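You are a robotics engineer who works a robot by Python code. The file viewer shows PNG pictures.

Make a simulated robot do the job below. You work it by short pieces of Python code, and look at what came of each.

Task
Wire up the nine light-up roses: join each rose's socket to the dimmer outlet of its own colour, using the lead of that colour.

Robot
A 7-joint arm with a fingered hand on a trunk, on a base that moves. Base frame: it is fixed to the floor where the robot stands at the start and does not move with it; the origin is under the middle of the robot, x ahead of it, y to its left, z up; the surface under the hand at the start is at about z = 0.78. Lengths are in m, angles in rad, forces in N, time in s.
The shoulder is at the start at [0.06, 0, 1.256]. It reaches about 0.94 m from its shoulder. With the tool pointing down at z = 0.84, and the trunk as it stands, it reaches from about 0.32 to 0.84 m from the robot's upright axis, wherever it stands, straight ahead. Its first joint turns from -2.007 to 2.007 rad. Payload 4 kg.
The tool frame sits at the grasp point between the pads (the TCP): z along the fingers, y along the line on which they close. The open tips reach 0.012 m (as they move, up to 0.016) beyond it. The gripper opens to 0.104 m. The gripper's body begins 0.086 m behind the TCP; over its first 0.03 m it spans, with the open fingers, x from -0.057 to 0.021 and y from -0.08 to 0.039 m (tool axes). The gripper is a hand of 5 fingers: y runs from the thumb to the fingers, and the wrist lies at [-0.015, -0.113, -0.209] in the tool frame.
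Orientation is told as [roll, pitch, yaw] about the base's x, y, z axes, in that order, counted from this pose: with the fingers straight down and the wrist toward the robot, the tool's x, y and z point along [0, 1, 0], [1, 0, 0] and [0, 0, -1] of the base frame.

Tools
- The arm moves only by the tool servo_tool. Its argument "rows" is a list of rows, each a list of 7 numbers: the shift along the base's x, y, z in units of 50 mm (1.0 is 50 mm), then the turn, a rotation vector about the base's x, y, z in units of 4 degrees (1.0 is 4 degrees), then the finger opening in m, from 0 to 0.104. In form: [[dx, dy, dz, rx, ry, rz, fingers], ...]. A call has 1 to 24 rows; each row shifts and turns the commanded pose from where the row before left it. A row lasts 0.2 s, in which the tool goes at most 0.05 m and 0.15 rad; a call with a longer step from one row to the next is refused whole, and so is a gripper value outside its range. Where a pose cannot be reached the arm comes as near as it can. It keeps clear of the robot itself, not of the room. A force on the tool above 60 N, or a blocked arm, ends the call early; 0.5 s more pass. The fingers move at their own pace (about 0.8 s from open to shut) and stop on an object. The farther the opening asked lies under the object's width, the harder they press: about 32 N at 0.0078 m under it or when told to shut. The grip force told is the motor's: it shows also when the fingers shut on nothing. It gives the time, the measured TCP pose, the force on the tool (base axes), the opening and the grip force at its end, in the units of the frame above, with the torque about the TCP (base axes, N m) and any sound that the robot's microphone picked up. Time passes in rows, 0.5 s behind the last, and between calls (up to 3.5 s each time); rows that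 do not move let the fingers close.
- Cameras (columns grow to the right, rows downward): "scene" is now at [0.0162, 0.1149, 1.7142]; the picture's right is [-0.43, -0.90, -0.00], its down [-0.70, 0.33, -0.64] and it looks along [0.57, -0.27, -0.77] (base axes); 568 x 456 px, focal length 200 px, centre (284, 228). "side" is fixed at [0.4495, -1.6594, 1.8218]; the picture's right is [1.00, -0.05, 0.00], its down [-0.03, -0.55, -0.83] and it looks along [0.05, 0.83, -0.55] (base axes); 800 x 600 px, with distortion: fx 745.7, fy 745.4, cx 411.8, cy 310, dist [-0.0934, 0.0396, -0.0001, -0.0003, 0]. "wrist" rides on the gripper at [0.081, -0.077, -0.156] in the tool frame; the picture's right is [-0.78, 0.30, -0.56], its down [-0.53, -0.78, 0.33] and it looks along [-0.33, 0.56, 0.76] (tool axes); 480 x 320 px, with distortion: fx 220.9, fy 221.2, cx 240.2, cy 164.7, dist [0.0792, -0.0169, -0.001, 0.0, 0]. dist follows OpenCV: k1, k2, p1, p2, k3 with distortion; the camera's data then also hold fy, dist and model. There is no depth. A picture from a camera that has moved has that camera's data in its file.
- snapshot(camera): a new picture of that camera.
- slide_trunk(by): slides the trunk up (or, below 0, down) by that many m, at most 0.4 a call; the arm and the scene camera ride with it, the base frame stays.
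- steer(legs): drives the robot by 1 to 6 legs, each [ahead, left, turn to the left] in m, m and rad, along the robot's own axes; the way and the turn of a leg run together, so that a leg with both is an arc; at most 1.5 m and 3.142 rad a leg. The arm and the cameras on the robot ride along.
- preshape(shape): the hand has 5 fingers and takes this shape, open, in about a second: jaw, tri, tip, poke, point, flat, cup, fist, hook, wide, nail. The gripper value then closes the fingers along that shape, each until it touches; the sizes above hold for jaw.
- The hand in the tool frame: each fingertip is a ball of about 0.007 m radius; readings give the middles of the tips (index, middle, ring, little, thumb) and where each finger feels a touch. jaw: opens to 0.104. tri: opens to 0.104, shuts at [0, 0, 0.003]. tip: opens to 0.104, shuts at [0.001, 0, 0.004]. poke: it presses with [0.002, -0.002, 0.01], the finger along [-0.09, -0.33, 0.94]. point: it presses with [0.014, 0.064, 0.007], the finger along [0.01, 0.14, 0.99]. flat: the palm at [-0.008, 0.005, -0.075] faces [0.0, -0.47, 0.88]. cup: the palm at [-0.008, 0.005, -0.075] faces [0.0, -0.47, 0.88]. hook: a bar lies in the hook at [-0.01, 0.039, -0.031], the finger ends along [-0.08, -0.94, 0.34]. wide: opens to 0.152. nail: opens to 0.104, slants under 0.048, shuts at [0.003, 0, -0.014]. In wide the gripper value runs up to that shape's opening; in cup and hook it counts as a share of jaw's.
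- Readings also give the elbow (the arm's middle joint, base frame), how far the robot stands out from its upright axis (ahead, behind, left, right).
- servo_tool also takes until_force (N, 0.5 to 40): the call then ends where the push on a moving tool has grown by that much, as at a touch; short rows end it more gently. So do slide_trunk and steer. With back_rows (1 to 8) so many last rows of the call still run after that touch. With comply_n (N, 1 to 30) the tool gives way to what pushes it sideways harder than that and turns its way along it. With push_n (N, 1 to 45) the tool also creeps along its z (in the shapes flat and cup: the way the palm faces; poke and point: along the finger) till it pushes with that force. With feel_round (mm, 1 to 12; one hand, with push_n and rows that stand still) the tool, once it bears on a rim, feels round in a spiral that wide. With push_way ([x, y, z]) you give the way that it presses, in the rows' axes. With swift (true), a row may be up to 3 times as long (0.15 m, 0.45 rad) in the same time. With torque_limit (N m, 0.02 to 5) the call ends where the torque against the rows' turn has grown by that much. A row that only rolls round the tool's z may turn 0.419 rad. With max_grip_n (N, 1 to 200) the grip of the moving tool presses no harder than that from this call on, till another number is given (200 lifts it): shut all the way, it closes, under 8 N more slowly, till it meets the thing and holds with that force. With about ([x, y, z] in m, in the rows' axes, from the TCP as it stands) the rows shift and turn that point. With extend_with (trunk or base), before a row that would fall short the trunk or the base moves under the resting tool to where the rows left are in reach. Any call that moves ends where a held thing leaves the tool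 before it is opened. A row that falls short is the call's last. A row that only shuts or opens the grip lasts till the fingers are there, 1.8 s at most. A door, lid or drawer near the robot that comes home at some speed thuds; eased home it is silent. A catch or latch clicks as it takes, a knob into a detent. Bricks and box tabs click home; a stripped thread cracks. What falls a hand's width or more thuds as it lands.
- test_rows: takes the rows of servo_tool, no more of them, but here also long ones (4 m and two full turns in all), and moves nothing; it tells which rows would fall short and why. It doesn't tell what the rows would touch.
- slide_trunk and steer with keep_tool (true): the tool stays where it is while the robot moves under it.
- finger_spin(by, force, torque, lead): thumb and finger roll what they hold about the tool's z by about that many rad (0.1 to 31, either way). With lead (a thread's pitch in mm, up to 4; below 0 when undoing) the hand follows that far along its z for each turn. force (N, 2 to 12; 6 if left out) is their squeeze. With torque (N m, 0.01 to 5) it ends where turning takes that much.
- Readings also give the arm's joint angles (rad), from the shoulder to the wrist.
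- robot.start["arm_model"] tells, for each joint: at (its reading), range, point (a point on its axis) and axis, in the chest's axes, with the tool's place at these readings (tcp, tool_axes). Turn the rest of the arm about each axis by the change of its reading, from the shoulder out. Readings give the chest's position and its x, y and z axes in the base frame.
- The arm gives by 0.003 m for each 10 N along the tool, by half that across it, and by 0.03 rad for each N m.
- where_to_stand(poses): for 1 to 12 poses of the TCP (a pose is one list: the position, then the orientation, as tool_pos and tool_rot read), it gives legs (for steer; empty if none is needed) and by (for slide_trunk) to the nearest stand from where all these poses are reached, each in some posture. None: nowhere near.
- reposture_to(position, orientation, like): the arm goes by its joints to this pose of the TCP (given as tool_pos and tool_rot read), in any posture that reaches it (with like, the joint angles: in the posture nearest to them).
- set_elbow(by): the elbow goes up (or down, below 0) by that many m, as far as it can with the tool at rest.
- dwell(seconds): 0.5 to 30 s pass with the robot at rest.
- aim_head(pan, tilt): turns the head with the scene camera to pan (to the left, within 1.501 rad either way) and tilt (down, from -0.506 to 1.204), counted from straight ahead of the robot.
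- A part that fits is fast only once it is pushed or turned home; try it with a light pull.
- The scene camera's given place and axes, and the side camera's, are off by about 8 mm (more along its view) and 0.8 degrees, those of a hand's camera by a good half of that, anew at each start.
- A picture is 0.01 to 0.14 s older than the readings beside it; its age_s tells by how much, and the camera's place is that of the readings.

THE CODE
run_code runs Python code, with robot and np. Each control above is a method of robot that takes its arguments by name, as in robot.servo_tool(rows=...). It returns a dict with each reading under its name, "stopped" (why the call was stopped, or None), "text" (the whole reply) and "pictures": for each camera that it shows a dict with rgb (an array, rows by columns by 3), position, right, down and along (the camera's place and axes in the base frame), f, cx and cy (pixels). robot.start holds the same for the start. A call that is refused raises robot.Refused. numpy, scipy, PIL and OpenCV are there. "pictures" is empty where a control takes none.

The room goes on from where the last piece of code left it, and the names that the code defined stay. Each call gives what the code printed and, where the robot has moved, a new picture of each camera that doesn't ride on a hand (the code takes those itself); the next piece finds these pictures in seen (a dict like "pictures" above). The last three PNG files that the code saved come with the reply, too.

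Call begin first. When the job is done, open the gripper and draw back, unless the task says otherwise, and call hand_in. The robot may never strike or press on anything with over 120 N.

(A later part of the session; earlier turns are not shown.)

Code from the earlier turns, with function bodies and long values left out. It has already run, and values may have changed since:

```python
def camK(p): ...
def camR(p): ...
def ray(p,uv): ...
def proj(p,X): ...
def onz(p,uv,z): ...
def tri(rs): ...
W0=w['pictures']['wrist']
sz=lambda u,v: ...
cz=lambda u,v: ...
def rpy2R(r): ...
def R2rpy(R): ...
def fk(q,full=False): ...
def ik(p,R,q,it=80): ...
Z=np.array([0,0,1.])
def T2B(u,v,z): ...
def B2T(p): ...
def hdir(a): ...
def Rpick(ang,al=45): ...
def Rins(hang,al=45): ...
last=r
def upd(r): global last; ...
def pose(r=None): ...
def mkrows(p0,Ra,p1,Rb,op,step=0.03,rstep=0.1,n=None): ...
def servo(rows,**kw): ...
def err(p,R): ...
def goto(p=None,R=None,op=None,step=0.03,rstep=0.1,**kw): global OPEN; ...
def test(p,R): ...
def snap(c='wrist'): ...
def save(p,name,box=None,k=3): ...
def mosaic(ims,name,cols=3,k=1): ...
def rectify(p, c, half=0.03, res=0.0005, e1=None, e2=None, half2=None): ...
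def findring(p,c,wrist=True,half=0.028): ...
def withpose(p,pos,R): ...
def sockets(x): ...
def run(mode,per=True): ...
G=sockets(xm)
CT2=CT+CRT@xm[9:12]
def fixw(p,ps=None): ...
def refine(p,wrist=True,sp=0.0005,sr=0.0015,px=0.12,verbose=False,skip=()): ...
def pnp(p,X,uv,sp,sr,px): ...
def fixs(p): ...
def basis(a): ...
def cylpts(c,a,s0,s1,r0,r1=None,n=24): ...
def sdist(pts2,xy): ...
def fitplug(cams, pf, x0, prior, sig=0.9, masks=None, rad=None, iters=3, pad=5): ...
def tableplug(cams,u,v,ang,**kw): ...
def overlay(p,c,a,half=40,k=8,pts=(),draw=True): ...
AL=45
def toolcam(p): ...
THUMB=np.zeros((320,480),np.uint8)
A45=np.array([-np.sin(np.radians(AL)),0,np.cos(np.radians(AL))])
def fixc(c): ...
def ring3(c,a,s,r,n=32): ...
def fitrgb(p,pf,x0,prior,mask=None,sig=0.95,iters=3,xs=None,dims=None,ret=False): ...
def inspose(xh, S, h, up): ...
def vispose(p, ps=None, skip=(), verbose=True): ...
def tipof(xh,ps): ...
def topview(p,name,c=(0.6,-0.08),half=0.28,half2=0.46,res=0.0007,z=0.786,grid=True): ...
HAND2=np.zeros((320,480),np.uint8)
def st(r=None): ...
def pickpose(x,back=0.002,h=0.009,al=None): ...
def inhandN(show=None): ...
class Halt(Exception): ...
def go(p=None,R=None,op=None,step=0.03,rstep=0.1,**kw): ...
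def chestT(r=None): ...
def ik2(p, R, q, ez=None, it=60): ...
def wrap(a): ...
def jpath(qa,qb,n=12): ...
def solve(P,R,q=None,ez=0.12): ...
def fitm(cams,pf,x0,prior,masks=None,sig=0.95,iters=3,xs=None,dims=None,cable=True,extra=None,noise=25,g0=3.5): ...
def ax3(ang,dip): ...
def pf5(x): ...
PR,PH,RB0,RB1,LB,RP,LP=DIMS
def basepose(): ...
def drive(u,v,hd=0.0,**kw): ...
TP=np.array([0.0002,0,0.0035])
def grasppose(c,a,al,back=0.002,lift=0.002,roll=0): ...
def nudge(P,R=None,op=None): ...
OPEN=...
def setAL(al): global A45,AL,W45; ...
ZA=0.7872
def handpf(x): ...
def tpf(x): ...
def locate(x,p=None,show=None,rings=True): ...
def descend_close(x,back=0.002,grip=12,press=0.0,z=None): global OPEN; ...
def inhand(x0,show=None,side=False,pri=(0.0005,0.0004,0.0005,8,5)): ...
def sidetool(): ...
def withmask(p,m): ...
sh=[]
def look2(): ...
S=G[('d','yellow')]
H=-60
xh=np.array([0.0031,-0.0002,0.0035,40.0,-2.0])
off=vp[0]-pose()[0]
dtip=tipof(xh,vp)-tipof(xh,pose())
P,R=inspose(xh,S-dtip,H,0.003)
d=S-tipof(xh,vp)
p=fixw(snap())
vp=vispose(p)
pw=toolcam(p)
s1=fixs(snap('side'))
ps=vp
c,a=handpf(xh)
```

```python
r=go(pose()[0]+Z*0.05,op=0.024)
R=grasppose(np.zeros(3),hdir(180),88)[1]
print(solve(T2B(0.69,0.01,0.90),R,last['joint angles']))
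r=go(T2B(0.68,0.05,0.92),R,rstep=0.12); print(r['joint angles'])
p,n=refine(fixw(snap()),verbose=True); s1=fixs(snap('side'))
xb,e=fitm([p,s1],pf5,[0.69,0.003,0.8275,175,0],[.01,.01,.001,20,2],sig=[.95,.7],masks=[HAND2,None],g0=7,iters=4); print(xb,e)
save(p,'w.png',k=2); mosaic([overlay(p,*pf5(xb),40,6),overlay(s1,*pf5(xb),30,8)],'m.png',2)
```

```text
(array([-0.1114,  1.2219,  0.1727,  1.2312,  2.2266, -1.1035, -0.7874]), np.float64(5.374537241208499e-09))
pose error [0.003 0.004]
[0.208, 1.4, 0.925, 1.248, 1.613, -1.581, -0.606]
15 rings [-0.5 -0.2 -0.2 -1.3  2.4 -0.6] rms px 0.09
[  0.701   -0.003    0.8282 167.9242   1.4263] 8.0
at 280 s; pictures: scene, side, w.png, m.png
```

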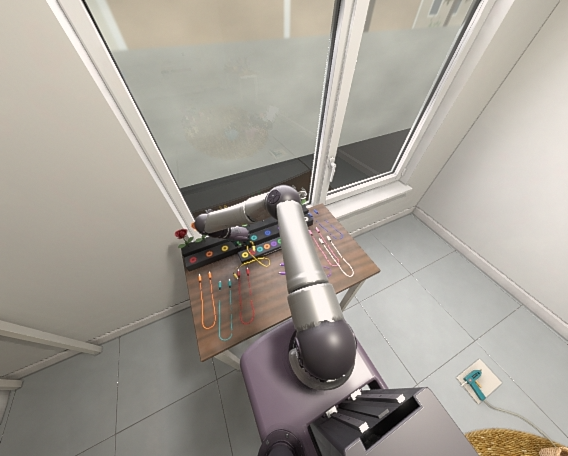

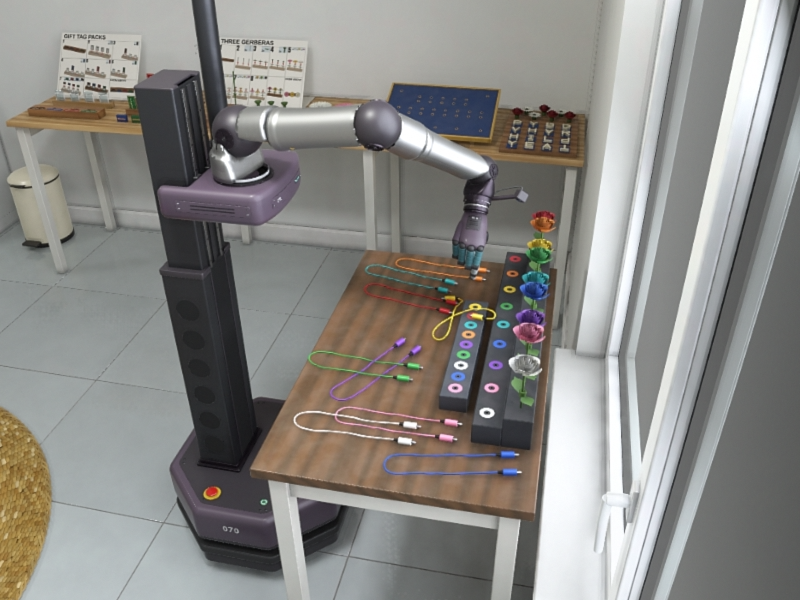

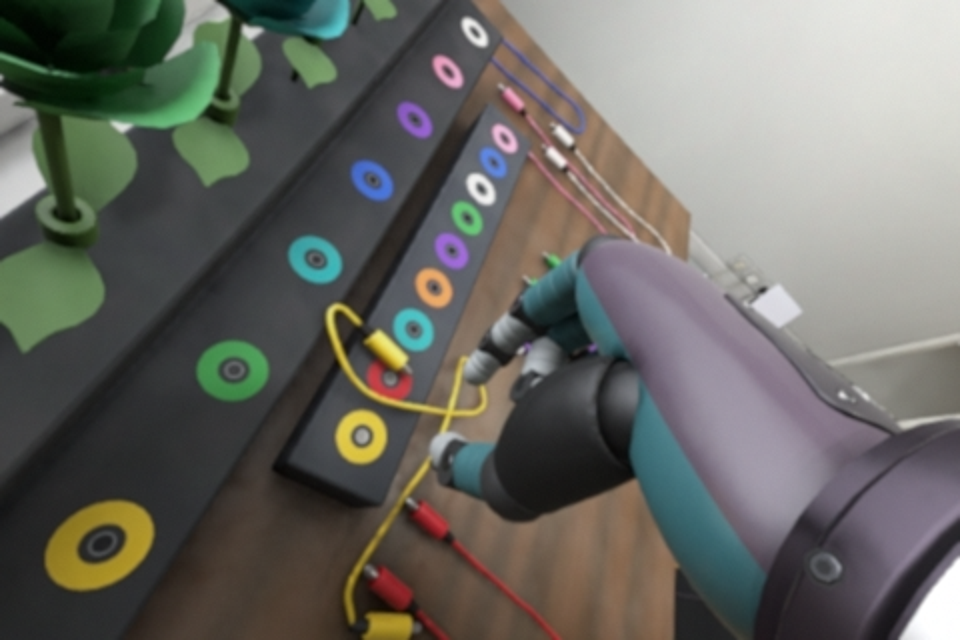

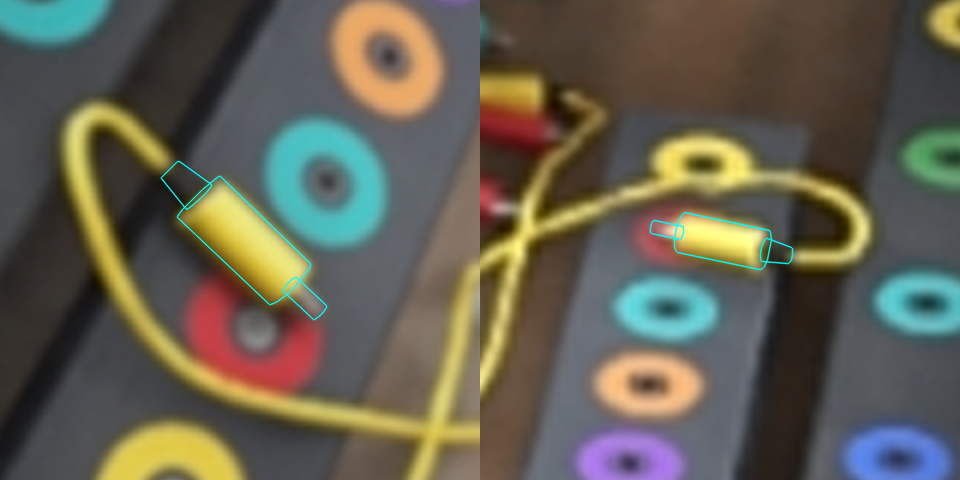

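```python
def pathrows(wps,op,step=0.04,rstep=0.14):
    p0,Ra=pose(); rows=[]
    for w_ in wps:
        p,R=w_[:2]; R=Ra if R is None else R
        rows+=mkrows(p0,Ra,p,R,op,w_[2] if len(w_)>2 else step,rstep); p0,Ra=np.array(p),R
    return rows
def path(wps,step=0.04,rstep=0.14,check=True,**kw):
    rows=pathrows(wps,OPEN,step,rstep)
    if check:
        tr=pathrows([w_[:2] for w_ in wps],OPEN,0.09,0.25)
        t=robot.test_rows(rows=tr[:24])['text']
        if not t.startswith('every row'): raise Halt(t.split('\n')[0])
    r=servo(rows,**kw)
    if r['stopped'] and 'until_force' not in kw: raise Halt(r['stopped'])
    e=err(wps[-1][0],wps[-1][1] if wps[-1][1] is not None else pose()[1])
    if not r['stopped'] and (e[0]>0.008 or e[1]>0.06): raise Halt('fell short %s '%(e,)+r['text'].split('\n')[-1])
    return r
c,a=pf5([xb[0],xb[1],0.8275,xb[3],0]); P,R=grasppose(c,a,102,back=0.0,lift=0.003); print('camera',B2T(P+R@CT2))
r=go(pose()[0],R,op=0.022); r=go(P+Z*0.04,R); r=go(P+Z*0.008,R,step=0.016)
d=P-pose()[0]; d[2]=0
r=servo([list(np.r_[d/0.05,0,0,0,OPEN])]+[[0,0,-0.02,0,0,0,OPEN]]*11,until_force=2.0,max_grip_n=8); st(); print(B2T(P))
P2,R2=grasppose(T2B(0.612,-0.035,ZA),hdir(-80),102,back=0,lift=0.003); print(solve(P2,R2,last['joint angles']))
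if abs(pose()[0][2]-P[2])<0.003:
    OPEN=0.0; r=servo([[0,0,0,0,0,0,0.0]],max_grip_n=8); st()
    r=path([(pose()[0]+Z*0.025,None,0.013),(T2B(0.615,-0.03,0.845),R2),(P2+Z*0.002,R2,0.02)]); st()
    OPEN=0.024; r=servo([[0,0,0,0,0,0,OPEN]]); r=go(P2+Z*0.06)
save(snap(),'w.png',k=2)
```

```text
camera [0.7567 0.0644 1.004 ]
STOPPED: stopped in row 12: the force on the tool changed by as much as was asked; the commanded pose now lies on the row's line, as far along as the tool got
t 287.4 uvz [ 0.6999 -0.0036  0.8315] F [ 0.8  0.4 -1. ] op 0.0211 grip 0.2 tips [[-0.0001, 0.0181, 0.0039], [0.0001, -0.0189, 0.0036]] touch None 
[ 0.7001 -0.0028  0.8339]
(array([ 0.2551,  1.3053, -0.0573,  1.6996, -0.8882, -0.62  ,  0.568 ]), np.float64(1.2445820803138092e-05))
t 288.9 uvz [ 0.7004 -0.004   0.8313] F [-0.   0.2  0.4] op 0.0071 grip 8.1 tips [[0.0018, 0.0101, 0.0045], [-0.0001, -0.0113, 0.0029]] touch [[0.0011, 0.0061, 0.0052], None, None, None, [0.0005, -0.0057, 0.004]] 
t 293.5 uvz [ 0.6112 -0.0365  0.7958] F [ 0.6  0.4 -0.5] op 0.0071 grip 8.3 tips [[0.0018, 0.0101, 0.0045], [0.0002, -0.0105, 0.0027]] touch [[0.001, 0.0055, 0.0043], None, None, None, [0.0003, -0.0057, 0.0037]]
at 296 s; pictures: scene, side, w.png
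```

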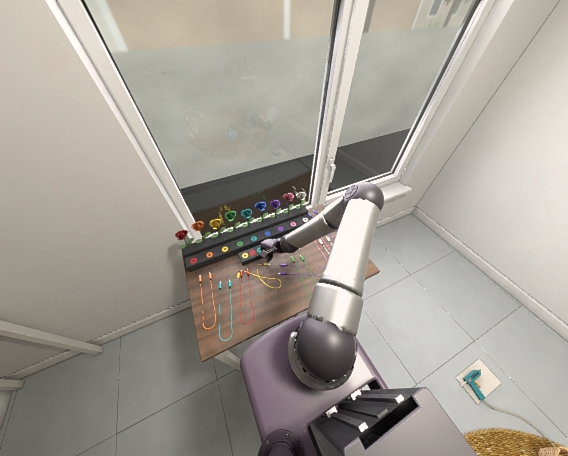

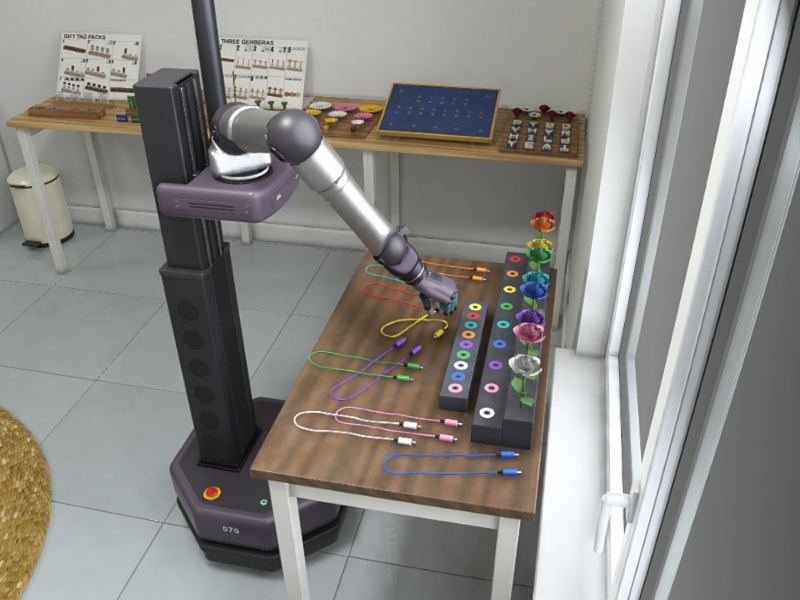

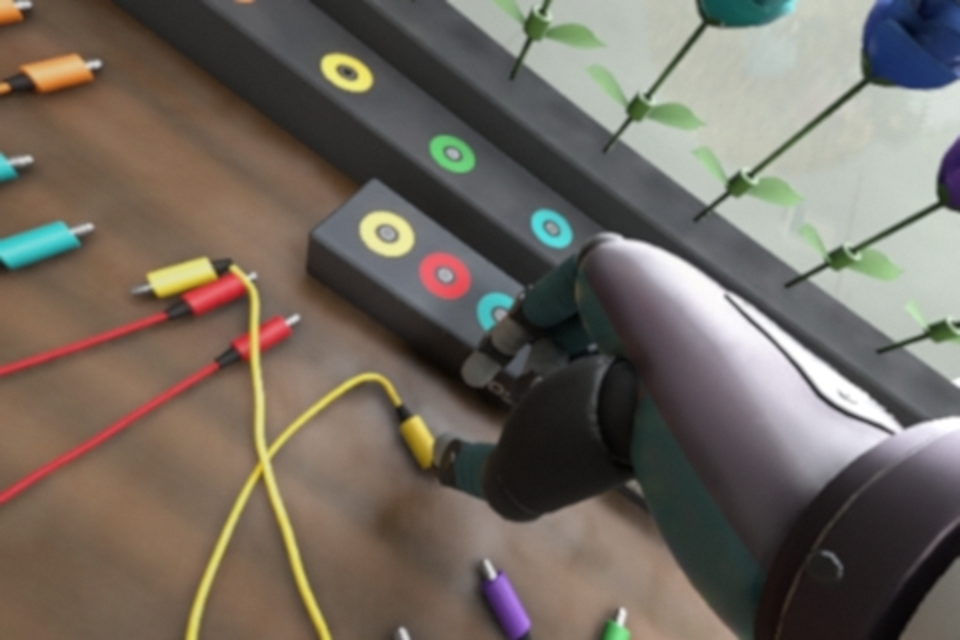

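```python
def viewpose(c,R,dist=0.0):
    pass
def lookat(c,R,uv=(170,150),dist=0.2):
    # tool position that shows the point c at that pixel of the wrist picture
    o,d=ray(toolcam(W0),uv); return c-R@(o+d*dist)
p=fixw(snap()); a_=onz(p,(430/2,465/2),ZA); b_=onz(p,(402/2,405/2),ZA); d_=B2T(a_-b_); x=np.r_[B2T((a_+b_)/2)[:2],np.degrees(np.arctan2(d_[1],d_[0]))]; print(x)
R=grasppose(*tpf(x),85)[1]; P=lookat(tpf(x)[0],R,(170,170),0.25); print(B2T(P)); r=go(P,R)
sh=[]; x=locate(x,show=sh)
def transfer(x,x2,al=85,z=None,h=0.025):
    global OPEN
    c,a=tpf(x)
    if z: c=c+Z*(z-c[2])
    P,R=grasppose(c,a,al,back=0.0,lift=0.002); P2,R2=grasppose(*tpf(x2),al,back=0,lift=0.002)
    r=go(P+Z*0.05,R,op=0.022); r=go(P+Z*0.008,R,step=0.016)
    d=P-pose()[0]; d[2]=0
    r=servo([list(np.r_[d/0.05,0,0,0,OPEN])]+[[0,0,-0.02,0,0,0,OPEN]]*12,until_force=2.0,max_grip_n=8); st()
    if abs(pose()[0][2]-P[2])>0.0035: raise Halt('touch at %.4f, expected %.4f'%(pose()[0][2],P[2]))
    OPEN=0.0; r=servo([[0,0,0,0,0,0,0.0]],max_grip_n=8); st()
    zt=max(P[2],P2[2])+h
    r=path([(np.r_[pose()[0][:2],zt],None,0.013),(np.r_[P2[:2],zt],R2),(P2+Z*0.002,R2,0.015)]); st()
    OPEN=0.024; r=servo([[0,0,0,0,0,0,OPEN]]); r=go(P2+Z*0.06)
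transfer(x,[0.595,-0.005,-30])
save(snap(),'w.png',k=2)
```

```text
[   0.6128   -0.0294 -121.2926]
[ 0.5653 -0.0536  0.8589]
located [   0.6114   -0.0334 -116.0403] [   0.612    -0.0331 -114.754 ] 8.8
STOPPED: stopped in row 11: the force on the tool changed by as much as was asked; the commanded pose now lies on the row's line, as far along as the tool got
t 304.0 uvz [ 0.6118 -0.0343  0.792 ] F [-0.6 -0.5  0.5] op 0.0232 grip 0.1 tips [[-0.0002, 0.0179, 0.004], [-0.0001, -0.019, 0.0035]] touch None 
t 305.7 uvz [ 0.6119 -0.0344  0.792 ] F [0.2 0.  0.6] op 0.0083 grip 7.8 tips [[0.0009, 0.0103, 0.0044], [-0.0006, -0.0109, 0.0022]] touch [[0.0009, 0.0064, 0.0045], None, None, None, [0.0, -0.0061, 0.0052]] 
t 309.4 uvz [ 0.5949 -0.0035  0.7977] F [0.2 0.6 3.9] op 0.0064 grip 4.8 tips [[0.001, 0.0072, 0.003], [0.0, -0.0058, 0.0014]] touch [[0.0015, 0.0027, 0.0063], None, None, None, [0.0016, -0.0021, 0.007]] 
pose error [0.0051 0.    ]
at 313 s; pictures: scene, side, w.png
```

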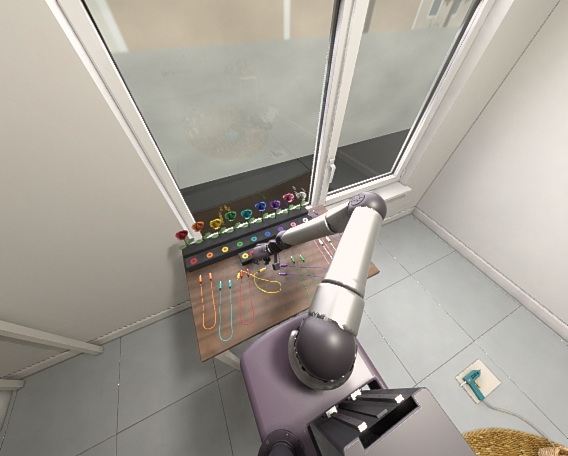

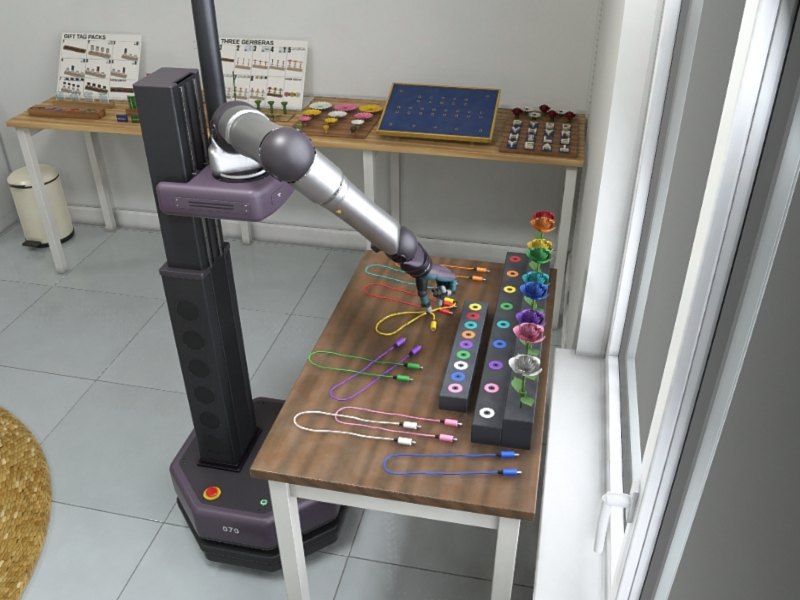

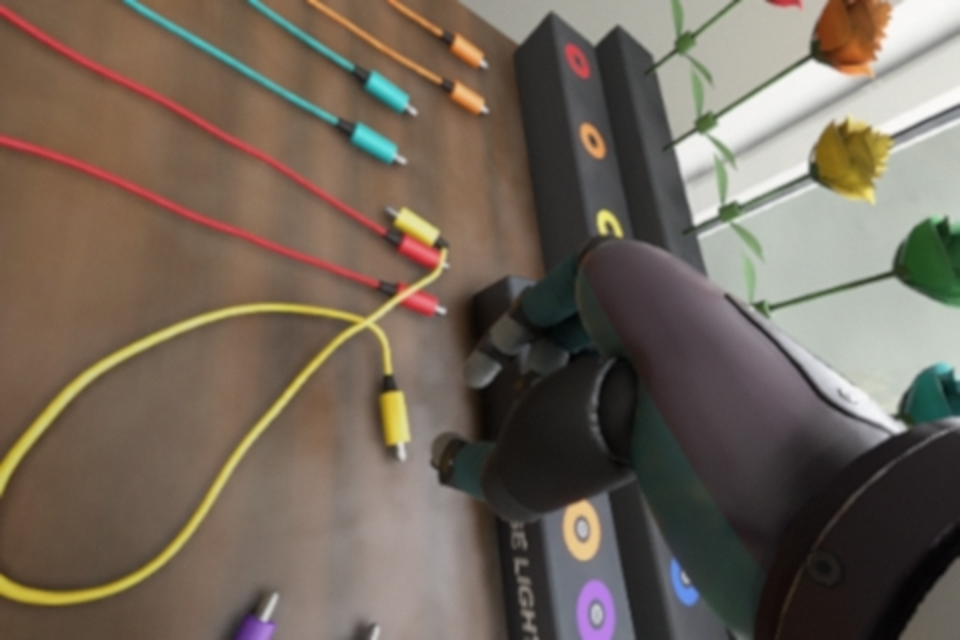

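```python
def guess(p,pin,rear,k=2,z=None):
    a_=onz(p,np.array(pin)/k,z or ZA); b_=onz(p,np.array(rear)/k,z or ZA); d_=B2T(a_-b_); return np.r_[B2T((a_+b_)/2)[:2],np.degrees(np.arctan2(d_[1],d_[0]))]
p=fixw(snap()); x=guess(p,(402,460),(389,377)); sh=[]; x=locate(x,p,sh)
P,R=grasppose(*tpf(x),AL,back=0.002,lift=0.001)
r=go(pose()[0]+Z*0.02); r=go(P+Z*0.06,R,op=0.024,rstep=0.12)
x0=descend_close(x,grip=6); ims=[toolcam(snap())]
xh=x0.copy(); Pi,Ri=inspose(xh,T2B(0.60,-0.01,0.780),60,0.006)
r=path([(pose()[0]+Z*0.04,None,0.02),(Pi+Z*0.015,Ri),(Pi,Ri)]); st(); ims.append(toolcam(snap()))
r=servo([[0,0,-0.02,0,0,0,0.0]]*10,until_force=1.5); st(); ims.append(toolcam(snap()))
for i in range(5):
    if not last.get('touch'): break
    r=servo([[0,0,-0.02,0,0,0,0.0]]+[[0,0,0,0,0,0,0.0]]*2); st(); ims.append(toolcam(snap()))
mosaic([overlay(i,*handpf(x0),22,8) for i in ims],'m.png',4)
```

```text
located [  0.5928  -0.003  -85.0113] [  0.5939  -0.0037 -82.459 ] 9.6
pose error [0.0035 0.0065]
STOPPED: stopped in row 13: the force on the tool changed by as much as was asked; the commanded pose now lies on the row's line, as far along as the tool got
t 322.0 uvz [0.5962 0.0013 0.7906] F [1.  0.1 0.3] op 0.0251 grip 0.1 tips [[0.0001, 0.0191, 0.0039], [0.0002, -0.02, 0.003]] touch None 
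t 323.1 uvz [0.5957 0.0013 0.791 ] F [0.2 0.4 1.5] op 0.0034 grip 5.8 tips [[0.0004, 0.0124, 0.0054], [-0.0001, -0.0123, 0.0028]] touch [[0.002, 0.0105, 0.0084], None, None, None, [-0.0002, -0.0058, 0.0054]] 
expected in hand [ 0.0016  0.      0.002  35.      0.    ]
t 327.7 uvz [ 0.5963 -0.0123  0.8115] F [ 0.7 -0.   0.5] op 0.0033 grip 2.7 tips [[0.0004, 0.0124, 0.0054], [0.0007, -0.0104, 0.0043]] touch [[0.0007, 0.0063, 0.0048], None, None, None, [0.001, -0.0049, 0.005]] 
STOPPED: stopped in row 8: the force on the tool changed by as much as was asked; the commanded pose now lies on the row's line, as far along as the tool got
t 329.8 uvz [ 0.5958 -0.0134  0.8061] F [0.2 0.1 0.2] op 0.0033 grip 2.8 tips [[0.0004, 0.0124, 0.0054], [0.0007, -0.0104, 0.0043]] touch [[0.0004, 0.0062, 0.0047], None, None, None, [0.0022, -0.0052, 0.0053]] 
t 331.1 uvz [ 0.5972 -0.0122  0.8047] F [ 0.1 -0.3  2.5] op 0.0068 grip 4.6 tips [[0.0017, 0.0116, 0.0045], [-0.0004, -0.0111, 0.0034]] touch [[0.0015, 0.0063, 0.0035], None, None, None, [0.0007, -0.0058, 0.0038]] 
t 331.8 uvz [ 0.5972 -0.0121  0.8047] F [ 0.5 -0.   1.8] op 0.0068 grip 6.5 tips [[0.0017, 0.0116, 0.0045], [-0.0004, -0.0111, 0.0034]] touch [[0.001, 0.0062, 0.0042], None, None, None, [0.0011, -0.0053, 0.0041]] 
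t 332.5 uvz [ 0.5959 -0.0124  0.8036] F [-0.3 -0.   4.9] op 0.0069 grip 5.5 tips [[0.0017, 0.0116, 0.0045], [0.0013, -0.011, 0.0029]] touch [[0.0004, 0.0062, 0.004], None, None, None, [0.0011, -0.0071, 0.0044]] 
t 333.2 uvz [ 0.5965 -0.0126  0.8032] F [-0.3 -0.3  7. ] op 0.007 grip 6.5 tips [[0.0017, 0.0116, 0.0045], [0.0013, -0.011, 0.0029]] touch [[0.0013, 0.0057, 0.0039], None, None, None, [0.0025, -0.0062, 0.0041]] 
t 333.9 uvz [ 0.5974 -0.0124  0.8033] F [-0.1 -0.8  7.8] op 0.007 grip 6.0 tips [[0.0017, 0.0116, 0.0045], [0.0013, -0.011, 0.0029]] touch [[0.0014, 0.0059, 0.0044], None, None, None, [0.0018, -0.0059, 0.004]]
at 334 s; pictures: scene, side, m.png
```

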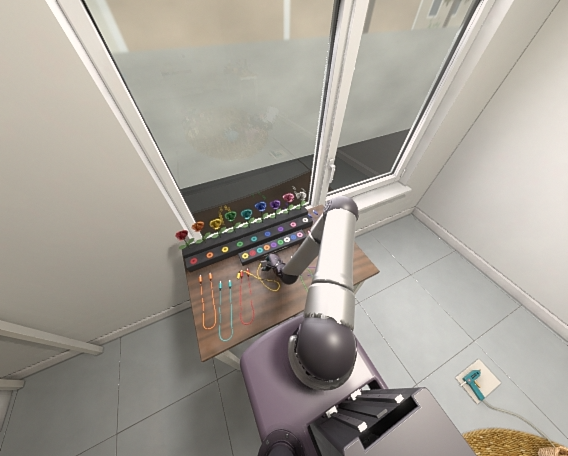

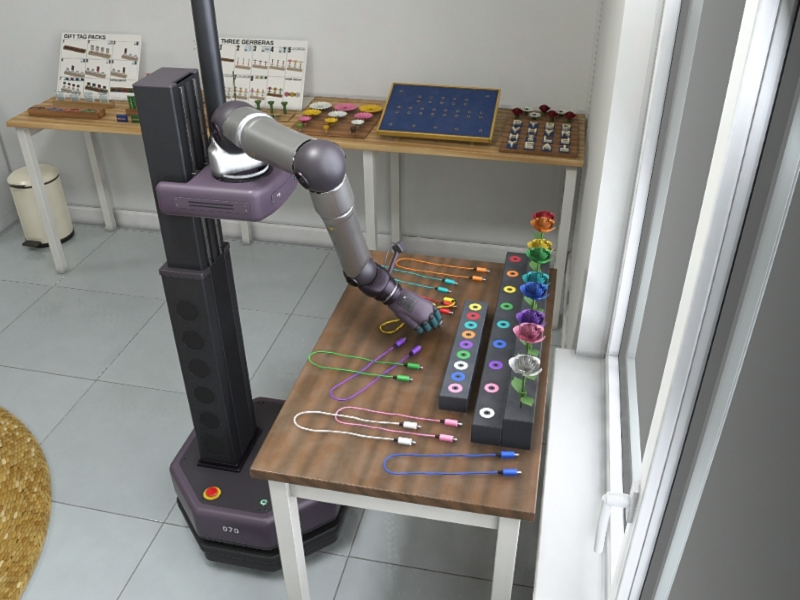

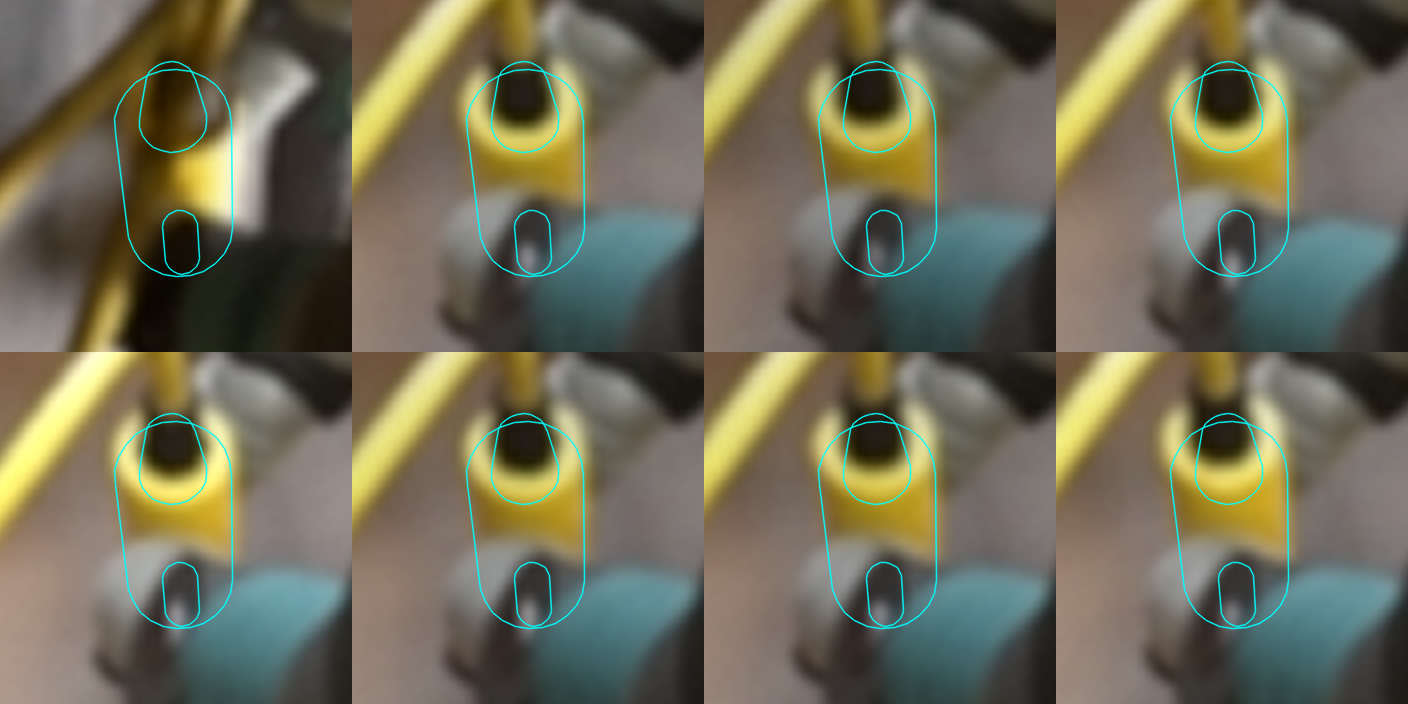

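```python
r=servo([[0,0,0.1,0,0,0,0.0]]+[[0,0,0,0,0,0,0.0]]); 
r=servo([[0,0,-0.015,0,0,0,0.0]]*8,until_force=1.0); st()
ps=pose(); d_=(ps[0][2]-0.7803)-TP@A45-PH-LP; print('d',d_)
x0=np.array([0.0016,0.0,d_,35,0]); PRI=(0.0007,0.00005,0.00005,8,5)
pw=toolcam(snap()); xh,e=fitm([pw],handpf,x0,PRI,[THUMB],cable=True); print(xh,e); ims=[overlay(pw,*handpf(xh),22,8)]
S=G[('d','yellow')]; H=80
P,R=inspose(xh,S,H,0.004)
r=path([(pose()[0]+Z*0.06,None),(P+Z*0.012,R),(P,R)]); st()
p=fixw(snap()); vp=vispose(p); xh2,e=fitm([toolcam(p)],handpf,xh,PRI,[THUMB]); print(xh2,e)
print('tip-socket mm, by readings',B2T(tipof(xh,pose())-S)*1000,'by rings',B2T(tipof(xh,vp)-S)*1000)
ims.append(overlay(toolcam(p),*handpf(xh),22,8)); ims.append(overlay(toolcam(p),*handpf(xh2),22,8))
mosaic(ims,'m.png',4)
```

```text
STOPPED: stopped in row 5: the force on the tool changed by as much as was asked; the commanded pose now lies on the row's line, as far along as the tool got
t 336.5 uvz [ 0.5962 -0.0125  0.8047] F [ 0.4 -0.7  0.4] op 0.0067 grip 3.0 tips [[0.0014, 0.0123, 0.0041], [0.0003, -0.0112, 0.004]] touch [[0.0025, 0.0069, 0.0047], None, None, None, [0.0013, -0.0049, 0.0046]] 
d -0.000552316867741284
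[ 0.0017  0.     -0.0006 42.1934 -6.8563] 9.7
t 338.4 uvz [0.6884 0.0456 0.8503] F [-0.1  0.3  0.1] op 0.004 grip 3.5 tips [[0.0014, 0.0123, 0.0041], [0.0003, -0.0112, 0.004]] touch [[0.0016, 0.0066, 0.0058], None, None, None, [0.0025, -0.0051, 0.0054]] 
3 rings [ 0.  -0.9  0.1 -0.4 -0.2 -0.7] rms px 0.041
[ 0.0032  0.     -0.0006 38.0049 -7.5096] 15.2
tip-socket mm, by readings [1.1035 0.7096 5.5464] by rings [ 1.5363 -0.0053  5.2768]
at 338 s; pictures: scene, side, m.png
```

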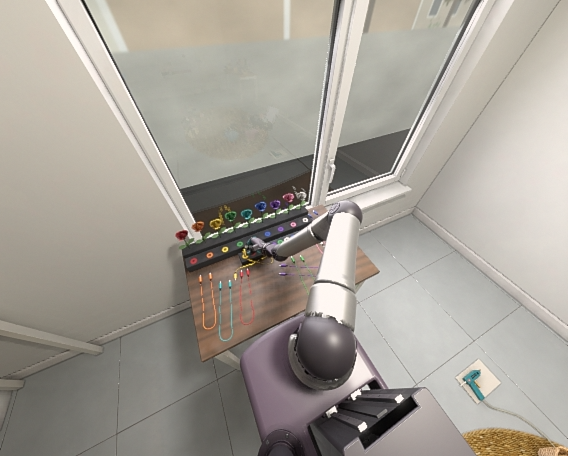

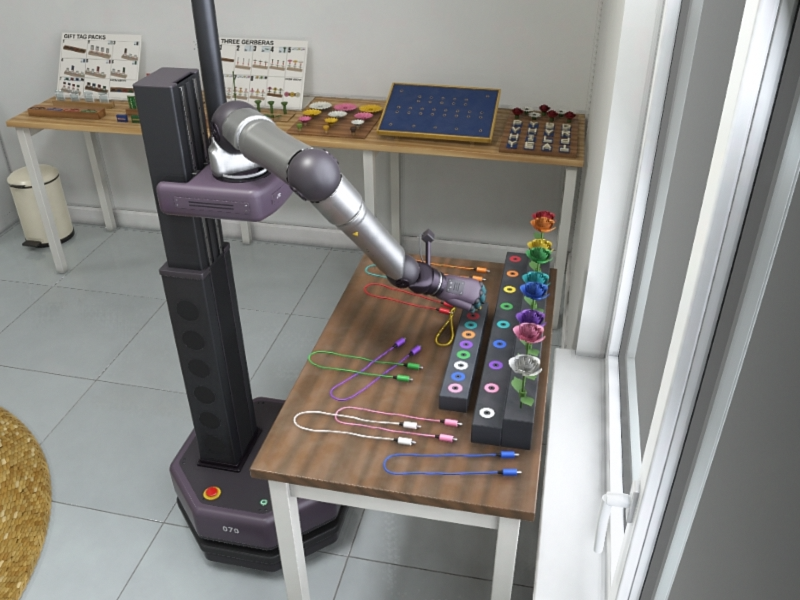

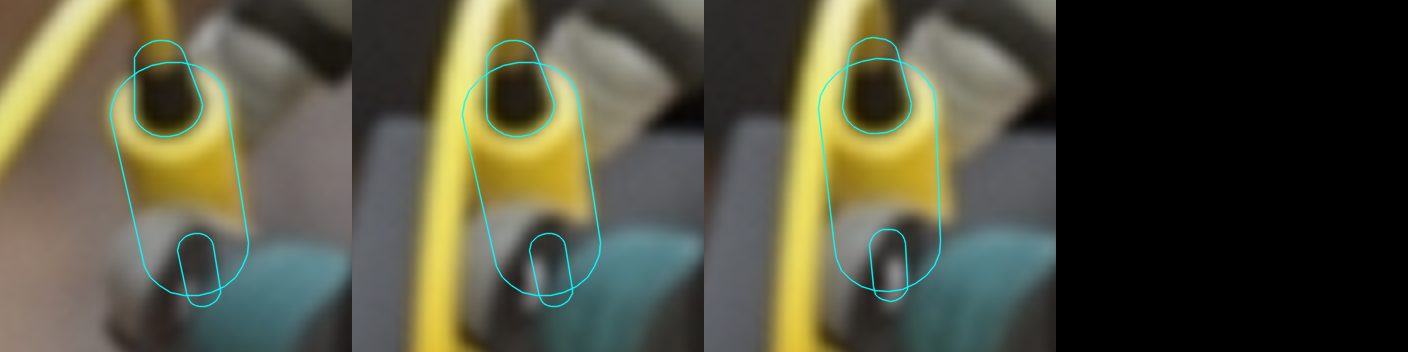

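```python
PRI=(0.001,0.001,0.00005,8,0.3); x0=np.array([0.0016,0.0015,d_,38,0])
xh,e=fitm([pw],handpf,x0,PRI,[THUMB]); print(xh,e)
ims=[overlay(pw,*handpf(xh),22,8)]
def report(S,xh,skip=()):
    p=fixw(snap()); vp=vispose(p,verbose=False,skip=skip); print('   tip-socket mm: readings',(B2T(tipof(xh,pose())-S)*1000).round(1),'rings',(B2T(tipof(xh,vp)-S)*1000).round(1)); return p,vp
dtip=tipof(xh,vp)-tipof(xh,pose())
P,R=inspose(xh,S-dtip,H,0.0025); r=nudge(P,R); st()
p,vp=report(S,xh); ims.append(overlay(toolcam(p),*handpf(xh),22,8))
for i in range(6):
    d=S-tipof(xh,vp); d[2]=-0.0015
    if i>1: d[:2]=0
    r=servo([list(np.r_[d/0.05,0,0,0,0.0])]); st()
    p,vp=report(S,xh); ims.append(overlay(toolcam(p),*handpf(xh),22,8))
    if not last.get('touch') or last['wrist_force'][2]>3: break
mosaic(ims,'m.png',4)
```

```text
[ 0.0025  0.0019 -0.0005 39.3091 -0.0625] 9.4
t 342.3 uvz [0.6858 0.0428 0.8467] F [ 0.  -0.5  0. ] op 0.005 grip 3.3 tips [[0.0015, 0.0104, 0.0056], [0.0003, -0.0112, 0.004]] touch [[0.0025, 0.0071, 0.0051], None, None, None, [0.002, -0.0057, 0.0033]] 
   tip-socket mm: readings [ 0.3 -1.9  1.7] rings [-0.3 -1.2  1.8]
t 342.8 uvz [0.6845 0.0462 0.8459] F [ 0.7 -0.2  0.2] op 0.005 grip 3.1 tips [[0.0015, 0.0104, 0.0056], [0.0003, -0.0112, 0.004]] touch [[0.0021, 0.007, 0.0043], None, None, None, [0.002, -0.0048, 0.004]] 
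   tip-socket mm: readings [-1.1  1.5  0.9] rings [-0.8  1.   0.3]
t 343.6 uvz [0.685  0.0433 0.843 ] F [ 0.1  0.4 -0.6] op 0.005 grip 3.7 tips [[0.0015, 0.0104, 0.0056], [0.0003, -0.0112, 0.004]] touch [[0.0023, 0.0069, 0.0056], None, None, None, [0.0026, -0.0051, 0.0035]] 
   tip-socket mm: readings [-0.5 -1.3 -2. ] rings [-0.2 -0.7 -1.8]
t 344.2 uvz [0.6861 0.044  0.8412] F [ 1.  -0.5  2.1] op 0.0053 grip 3.2 tips [[0.0018, 0.0107, 0.0044], [0.0003, -0.0112, 0.004]] touch [[0.002, 0.006, 0.0057], None, None, None, [0.0025, -0.0045, 0.0042]] 
   tip-socket mm: readings [ 0.5 -0.6 -3.8] rings [ 0.1 -0.6 -2.5]
t 345.1 uvz [0.6862 0.0447 0.8408] F [ 0.7 -0.3  3.2] op 0.0071 grip 5.8 tips [[0.0018, 0.0107, 0.0044], [0.0, -0.0103, 0.003]] touch [[0.0018, 0.0069, 0.0049], None, None, None, [0.0024, -0.0051, 0.0044]] 
   tip-socket mm: readings [ 0.7  0.  -4.2] rings [-0.1 -0.5 -4. ]
at 345 s; pictures: scene, side, m.png
```

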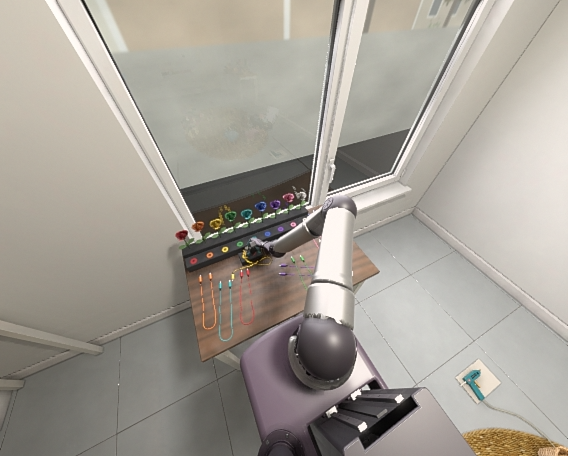

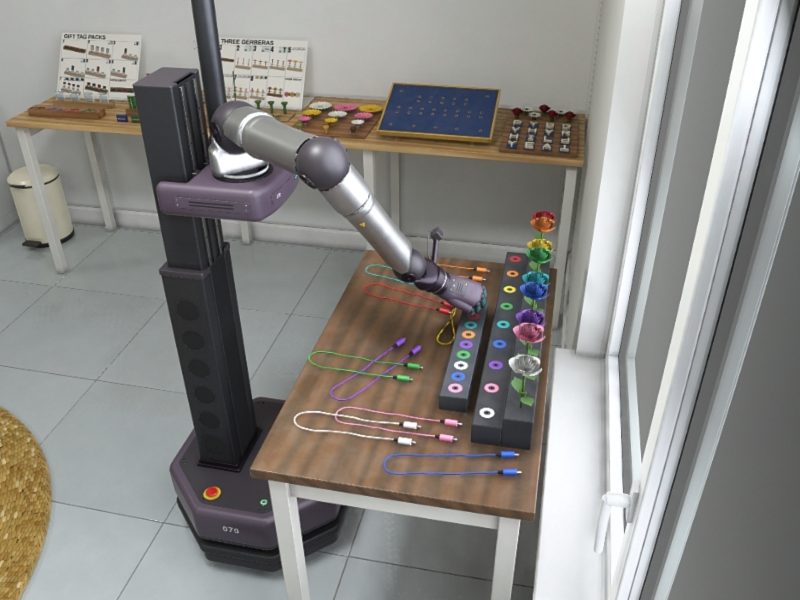

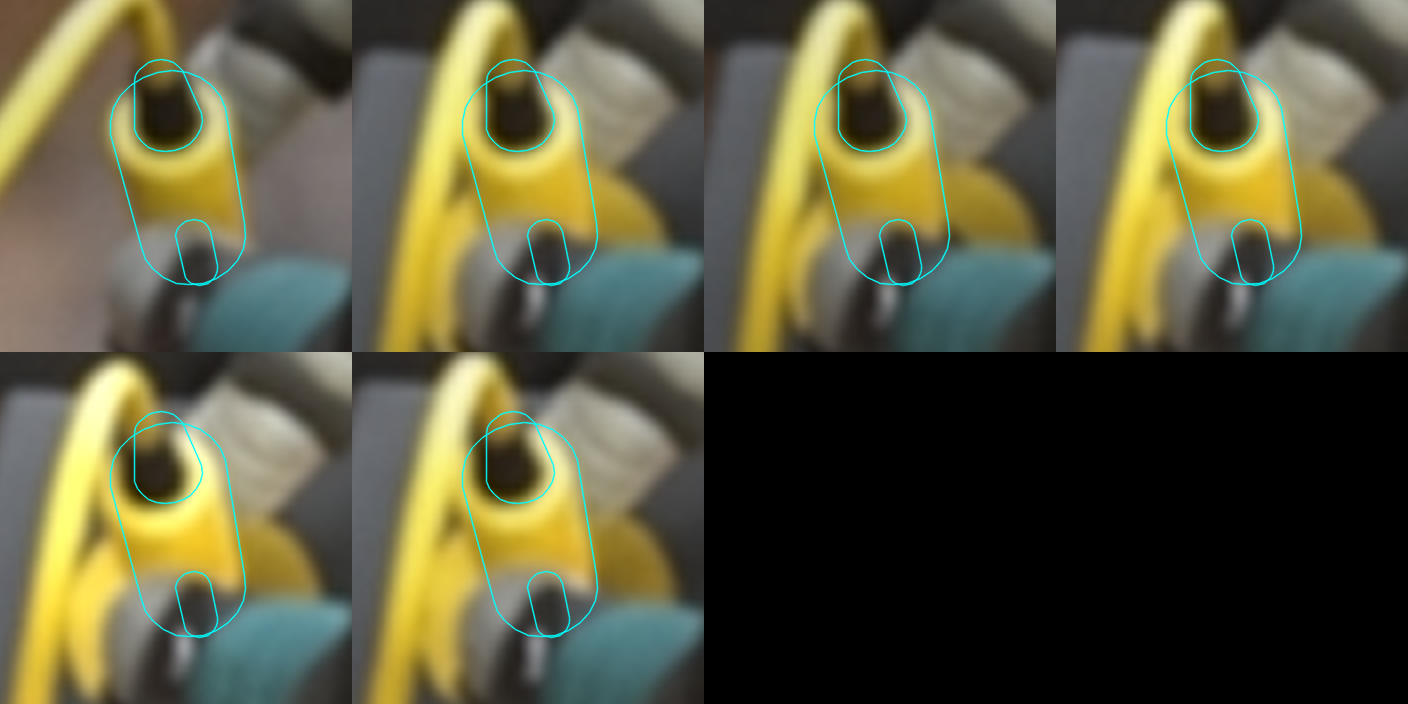

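```python
ims=[]
for F,g in [(6,12),(10,16)]:
    r=servo([[0,0,0,0,0,0,0.0]]*4,push_n=F,push_way=[0,0,-1],max_grip_n=g); st(); print(r['text'].split('head pan')[-1])
    p,vp=report(S,xh); ims.append(overlay(toolcam(p),*handpf(xh),40,6))
    if not last.get('touch'): break
mosaic(ims,'m.png',4)
```

```text
t 346.3 uvz [0.6862 0.0442 0.8383] F [ 0.6 -0.9  3.9] op 0.0065 grip 11.5 tips [[0.0021, 0.0102, 0.0037], [0.0001, -0.0097, 0.0018]] touch [[0.0029, 0.0058, 0.0047], None, None, None, [0.0021, -0.005, 0.0041]] 
, tilt: [-0.447, 0.88]
   tip-socket mm: readings [ 0.7 -0.5 -6.7] rings [ 0.1 -0.8 -5.8]
t 347.3 uvz [0.686  0.044  0.8371] F [ 0.1 -1.   5.7] op 0.0061 grip 16.2 tips [[0.0006, 0.0096, 0.004], [0.0005, -0.0086, 0.0019]] touch [[0.0015, 0.0064, 0.005], None, None, None, [0.0019, -0.0052, 0.0031]] 
, tilt: [-0.447, 0.88]
   tip-socket mm: readings [ 0.6 -0.6 -7.8] rings [ 0.6 -1.2 -7.5]
at 347 s; pictures: scene, side, m.png
```

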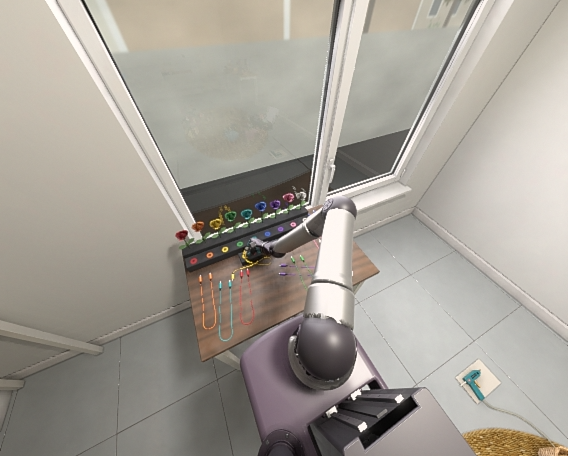

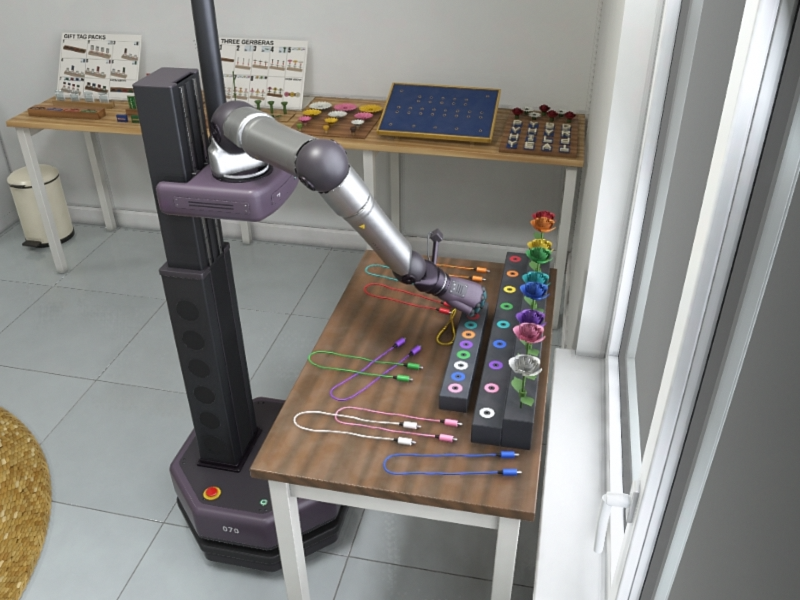

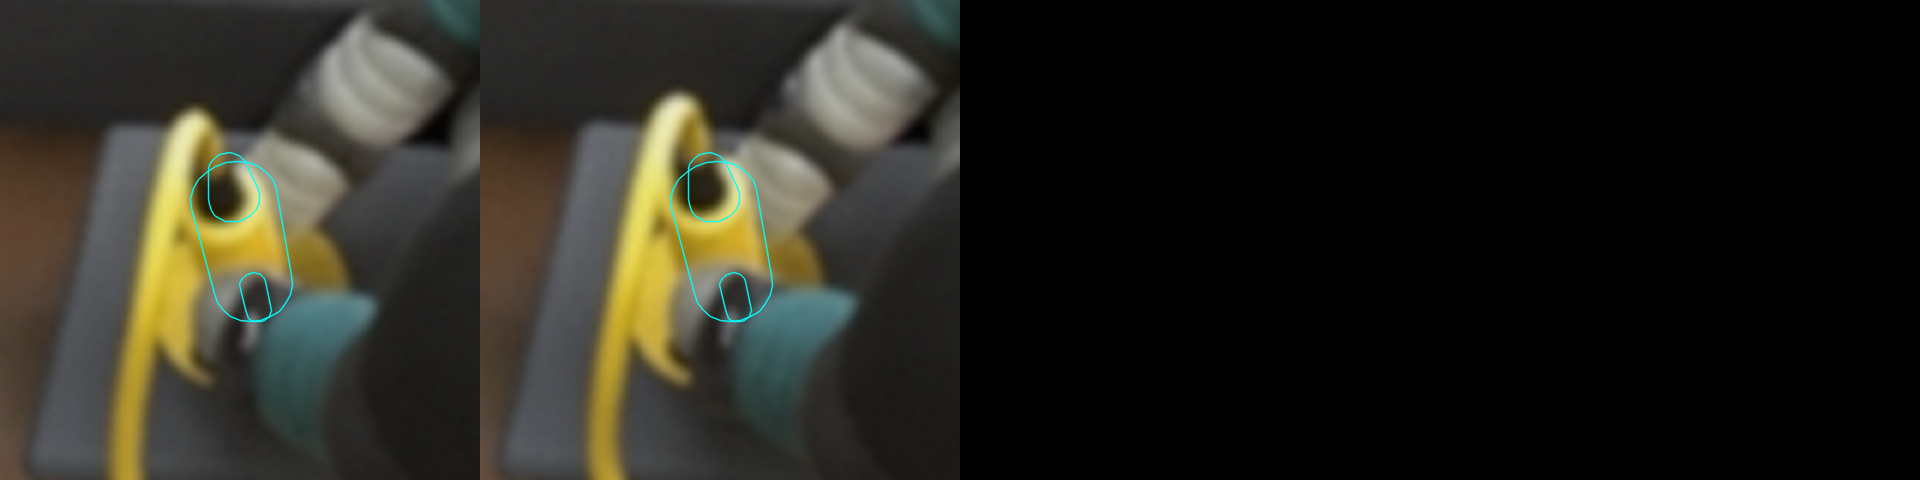

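```python
ims=[]
for F,g in [(10,16),(14,20)]:
    r=servo([[0,0,0,0,0,0,0.0]]*8,push_n=F,push_way=[0,0,-1],max_grip_n=g); st(); print(r['text'].split('0.88]')[-1], [k for k in r if k not in robot.start])
    p,vp=report(S,xh); ims.append(overlay(toolcam(p),*handpf(xh),40,6))
    if not last.get('touch'): break
mosaic(ims,'m.png',2)
```

```text
t 349.0 uvz [0.6872 0.044  0.8356] F [ 0.3 -1.3  8.7] op 0.0066 grip 15.7 tips [[0.0006, 0.0096, 0.004], [0.0015, -0.0092, 0.0018]] touch [[0.0021, 0.0055, 0.0047], None, None, None, [0.0029, -0.0052, 0.0045]] 
 ['mean force', 'touch', "joints allow a turn about the tool's z of"]
   tip-socket mm: readings [ 1.8 -0.6 -9.4] rings [ 1.1 -1.4 -8.7]
STOPPED: stopped in row 4: the held thing left the tool; the commanded pose is now the measured one
t 350.3 uvz [0.6867 0.0381 0.8325] F [ 1.2 -4.   7.1] op 0.0006 grip 6.8 tips [[0.0018, 0.0087, 0.0036], [-0.002, -0.0021, 0.002]] touch [None, None, None, None, [-0.0024, -0.0019, 0.0086]] 

stopped in row 4: the held thing left the tool; the commanded pose is now the measured one ['mean force', 'touch', "joints allow a turn about the tool's z of", 'stopped in row 4']
   tip-socket mm: readings [  1.2  -6.6 -12.5] rings [  1.4  -6.6 -11.7]
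at 350 s; pictures: scene, side, m.png
```

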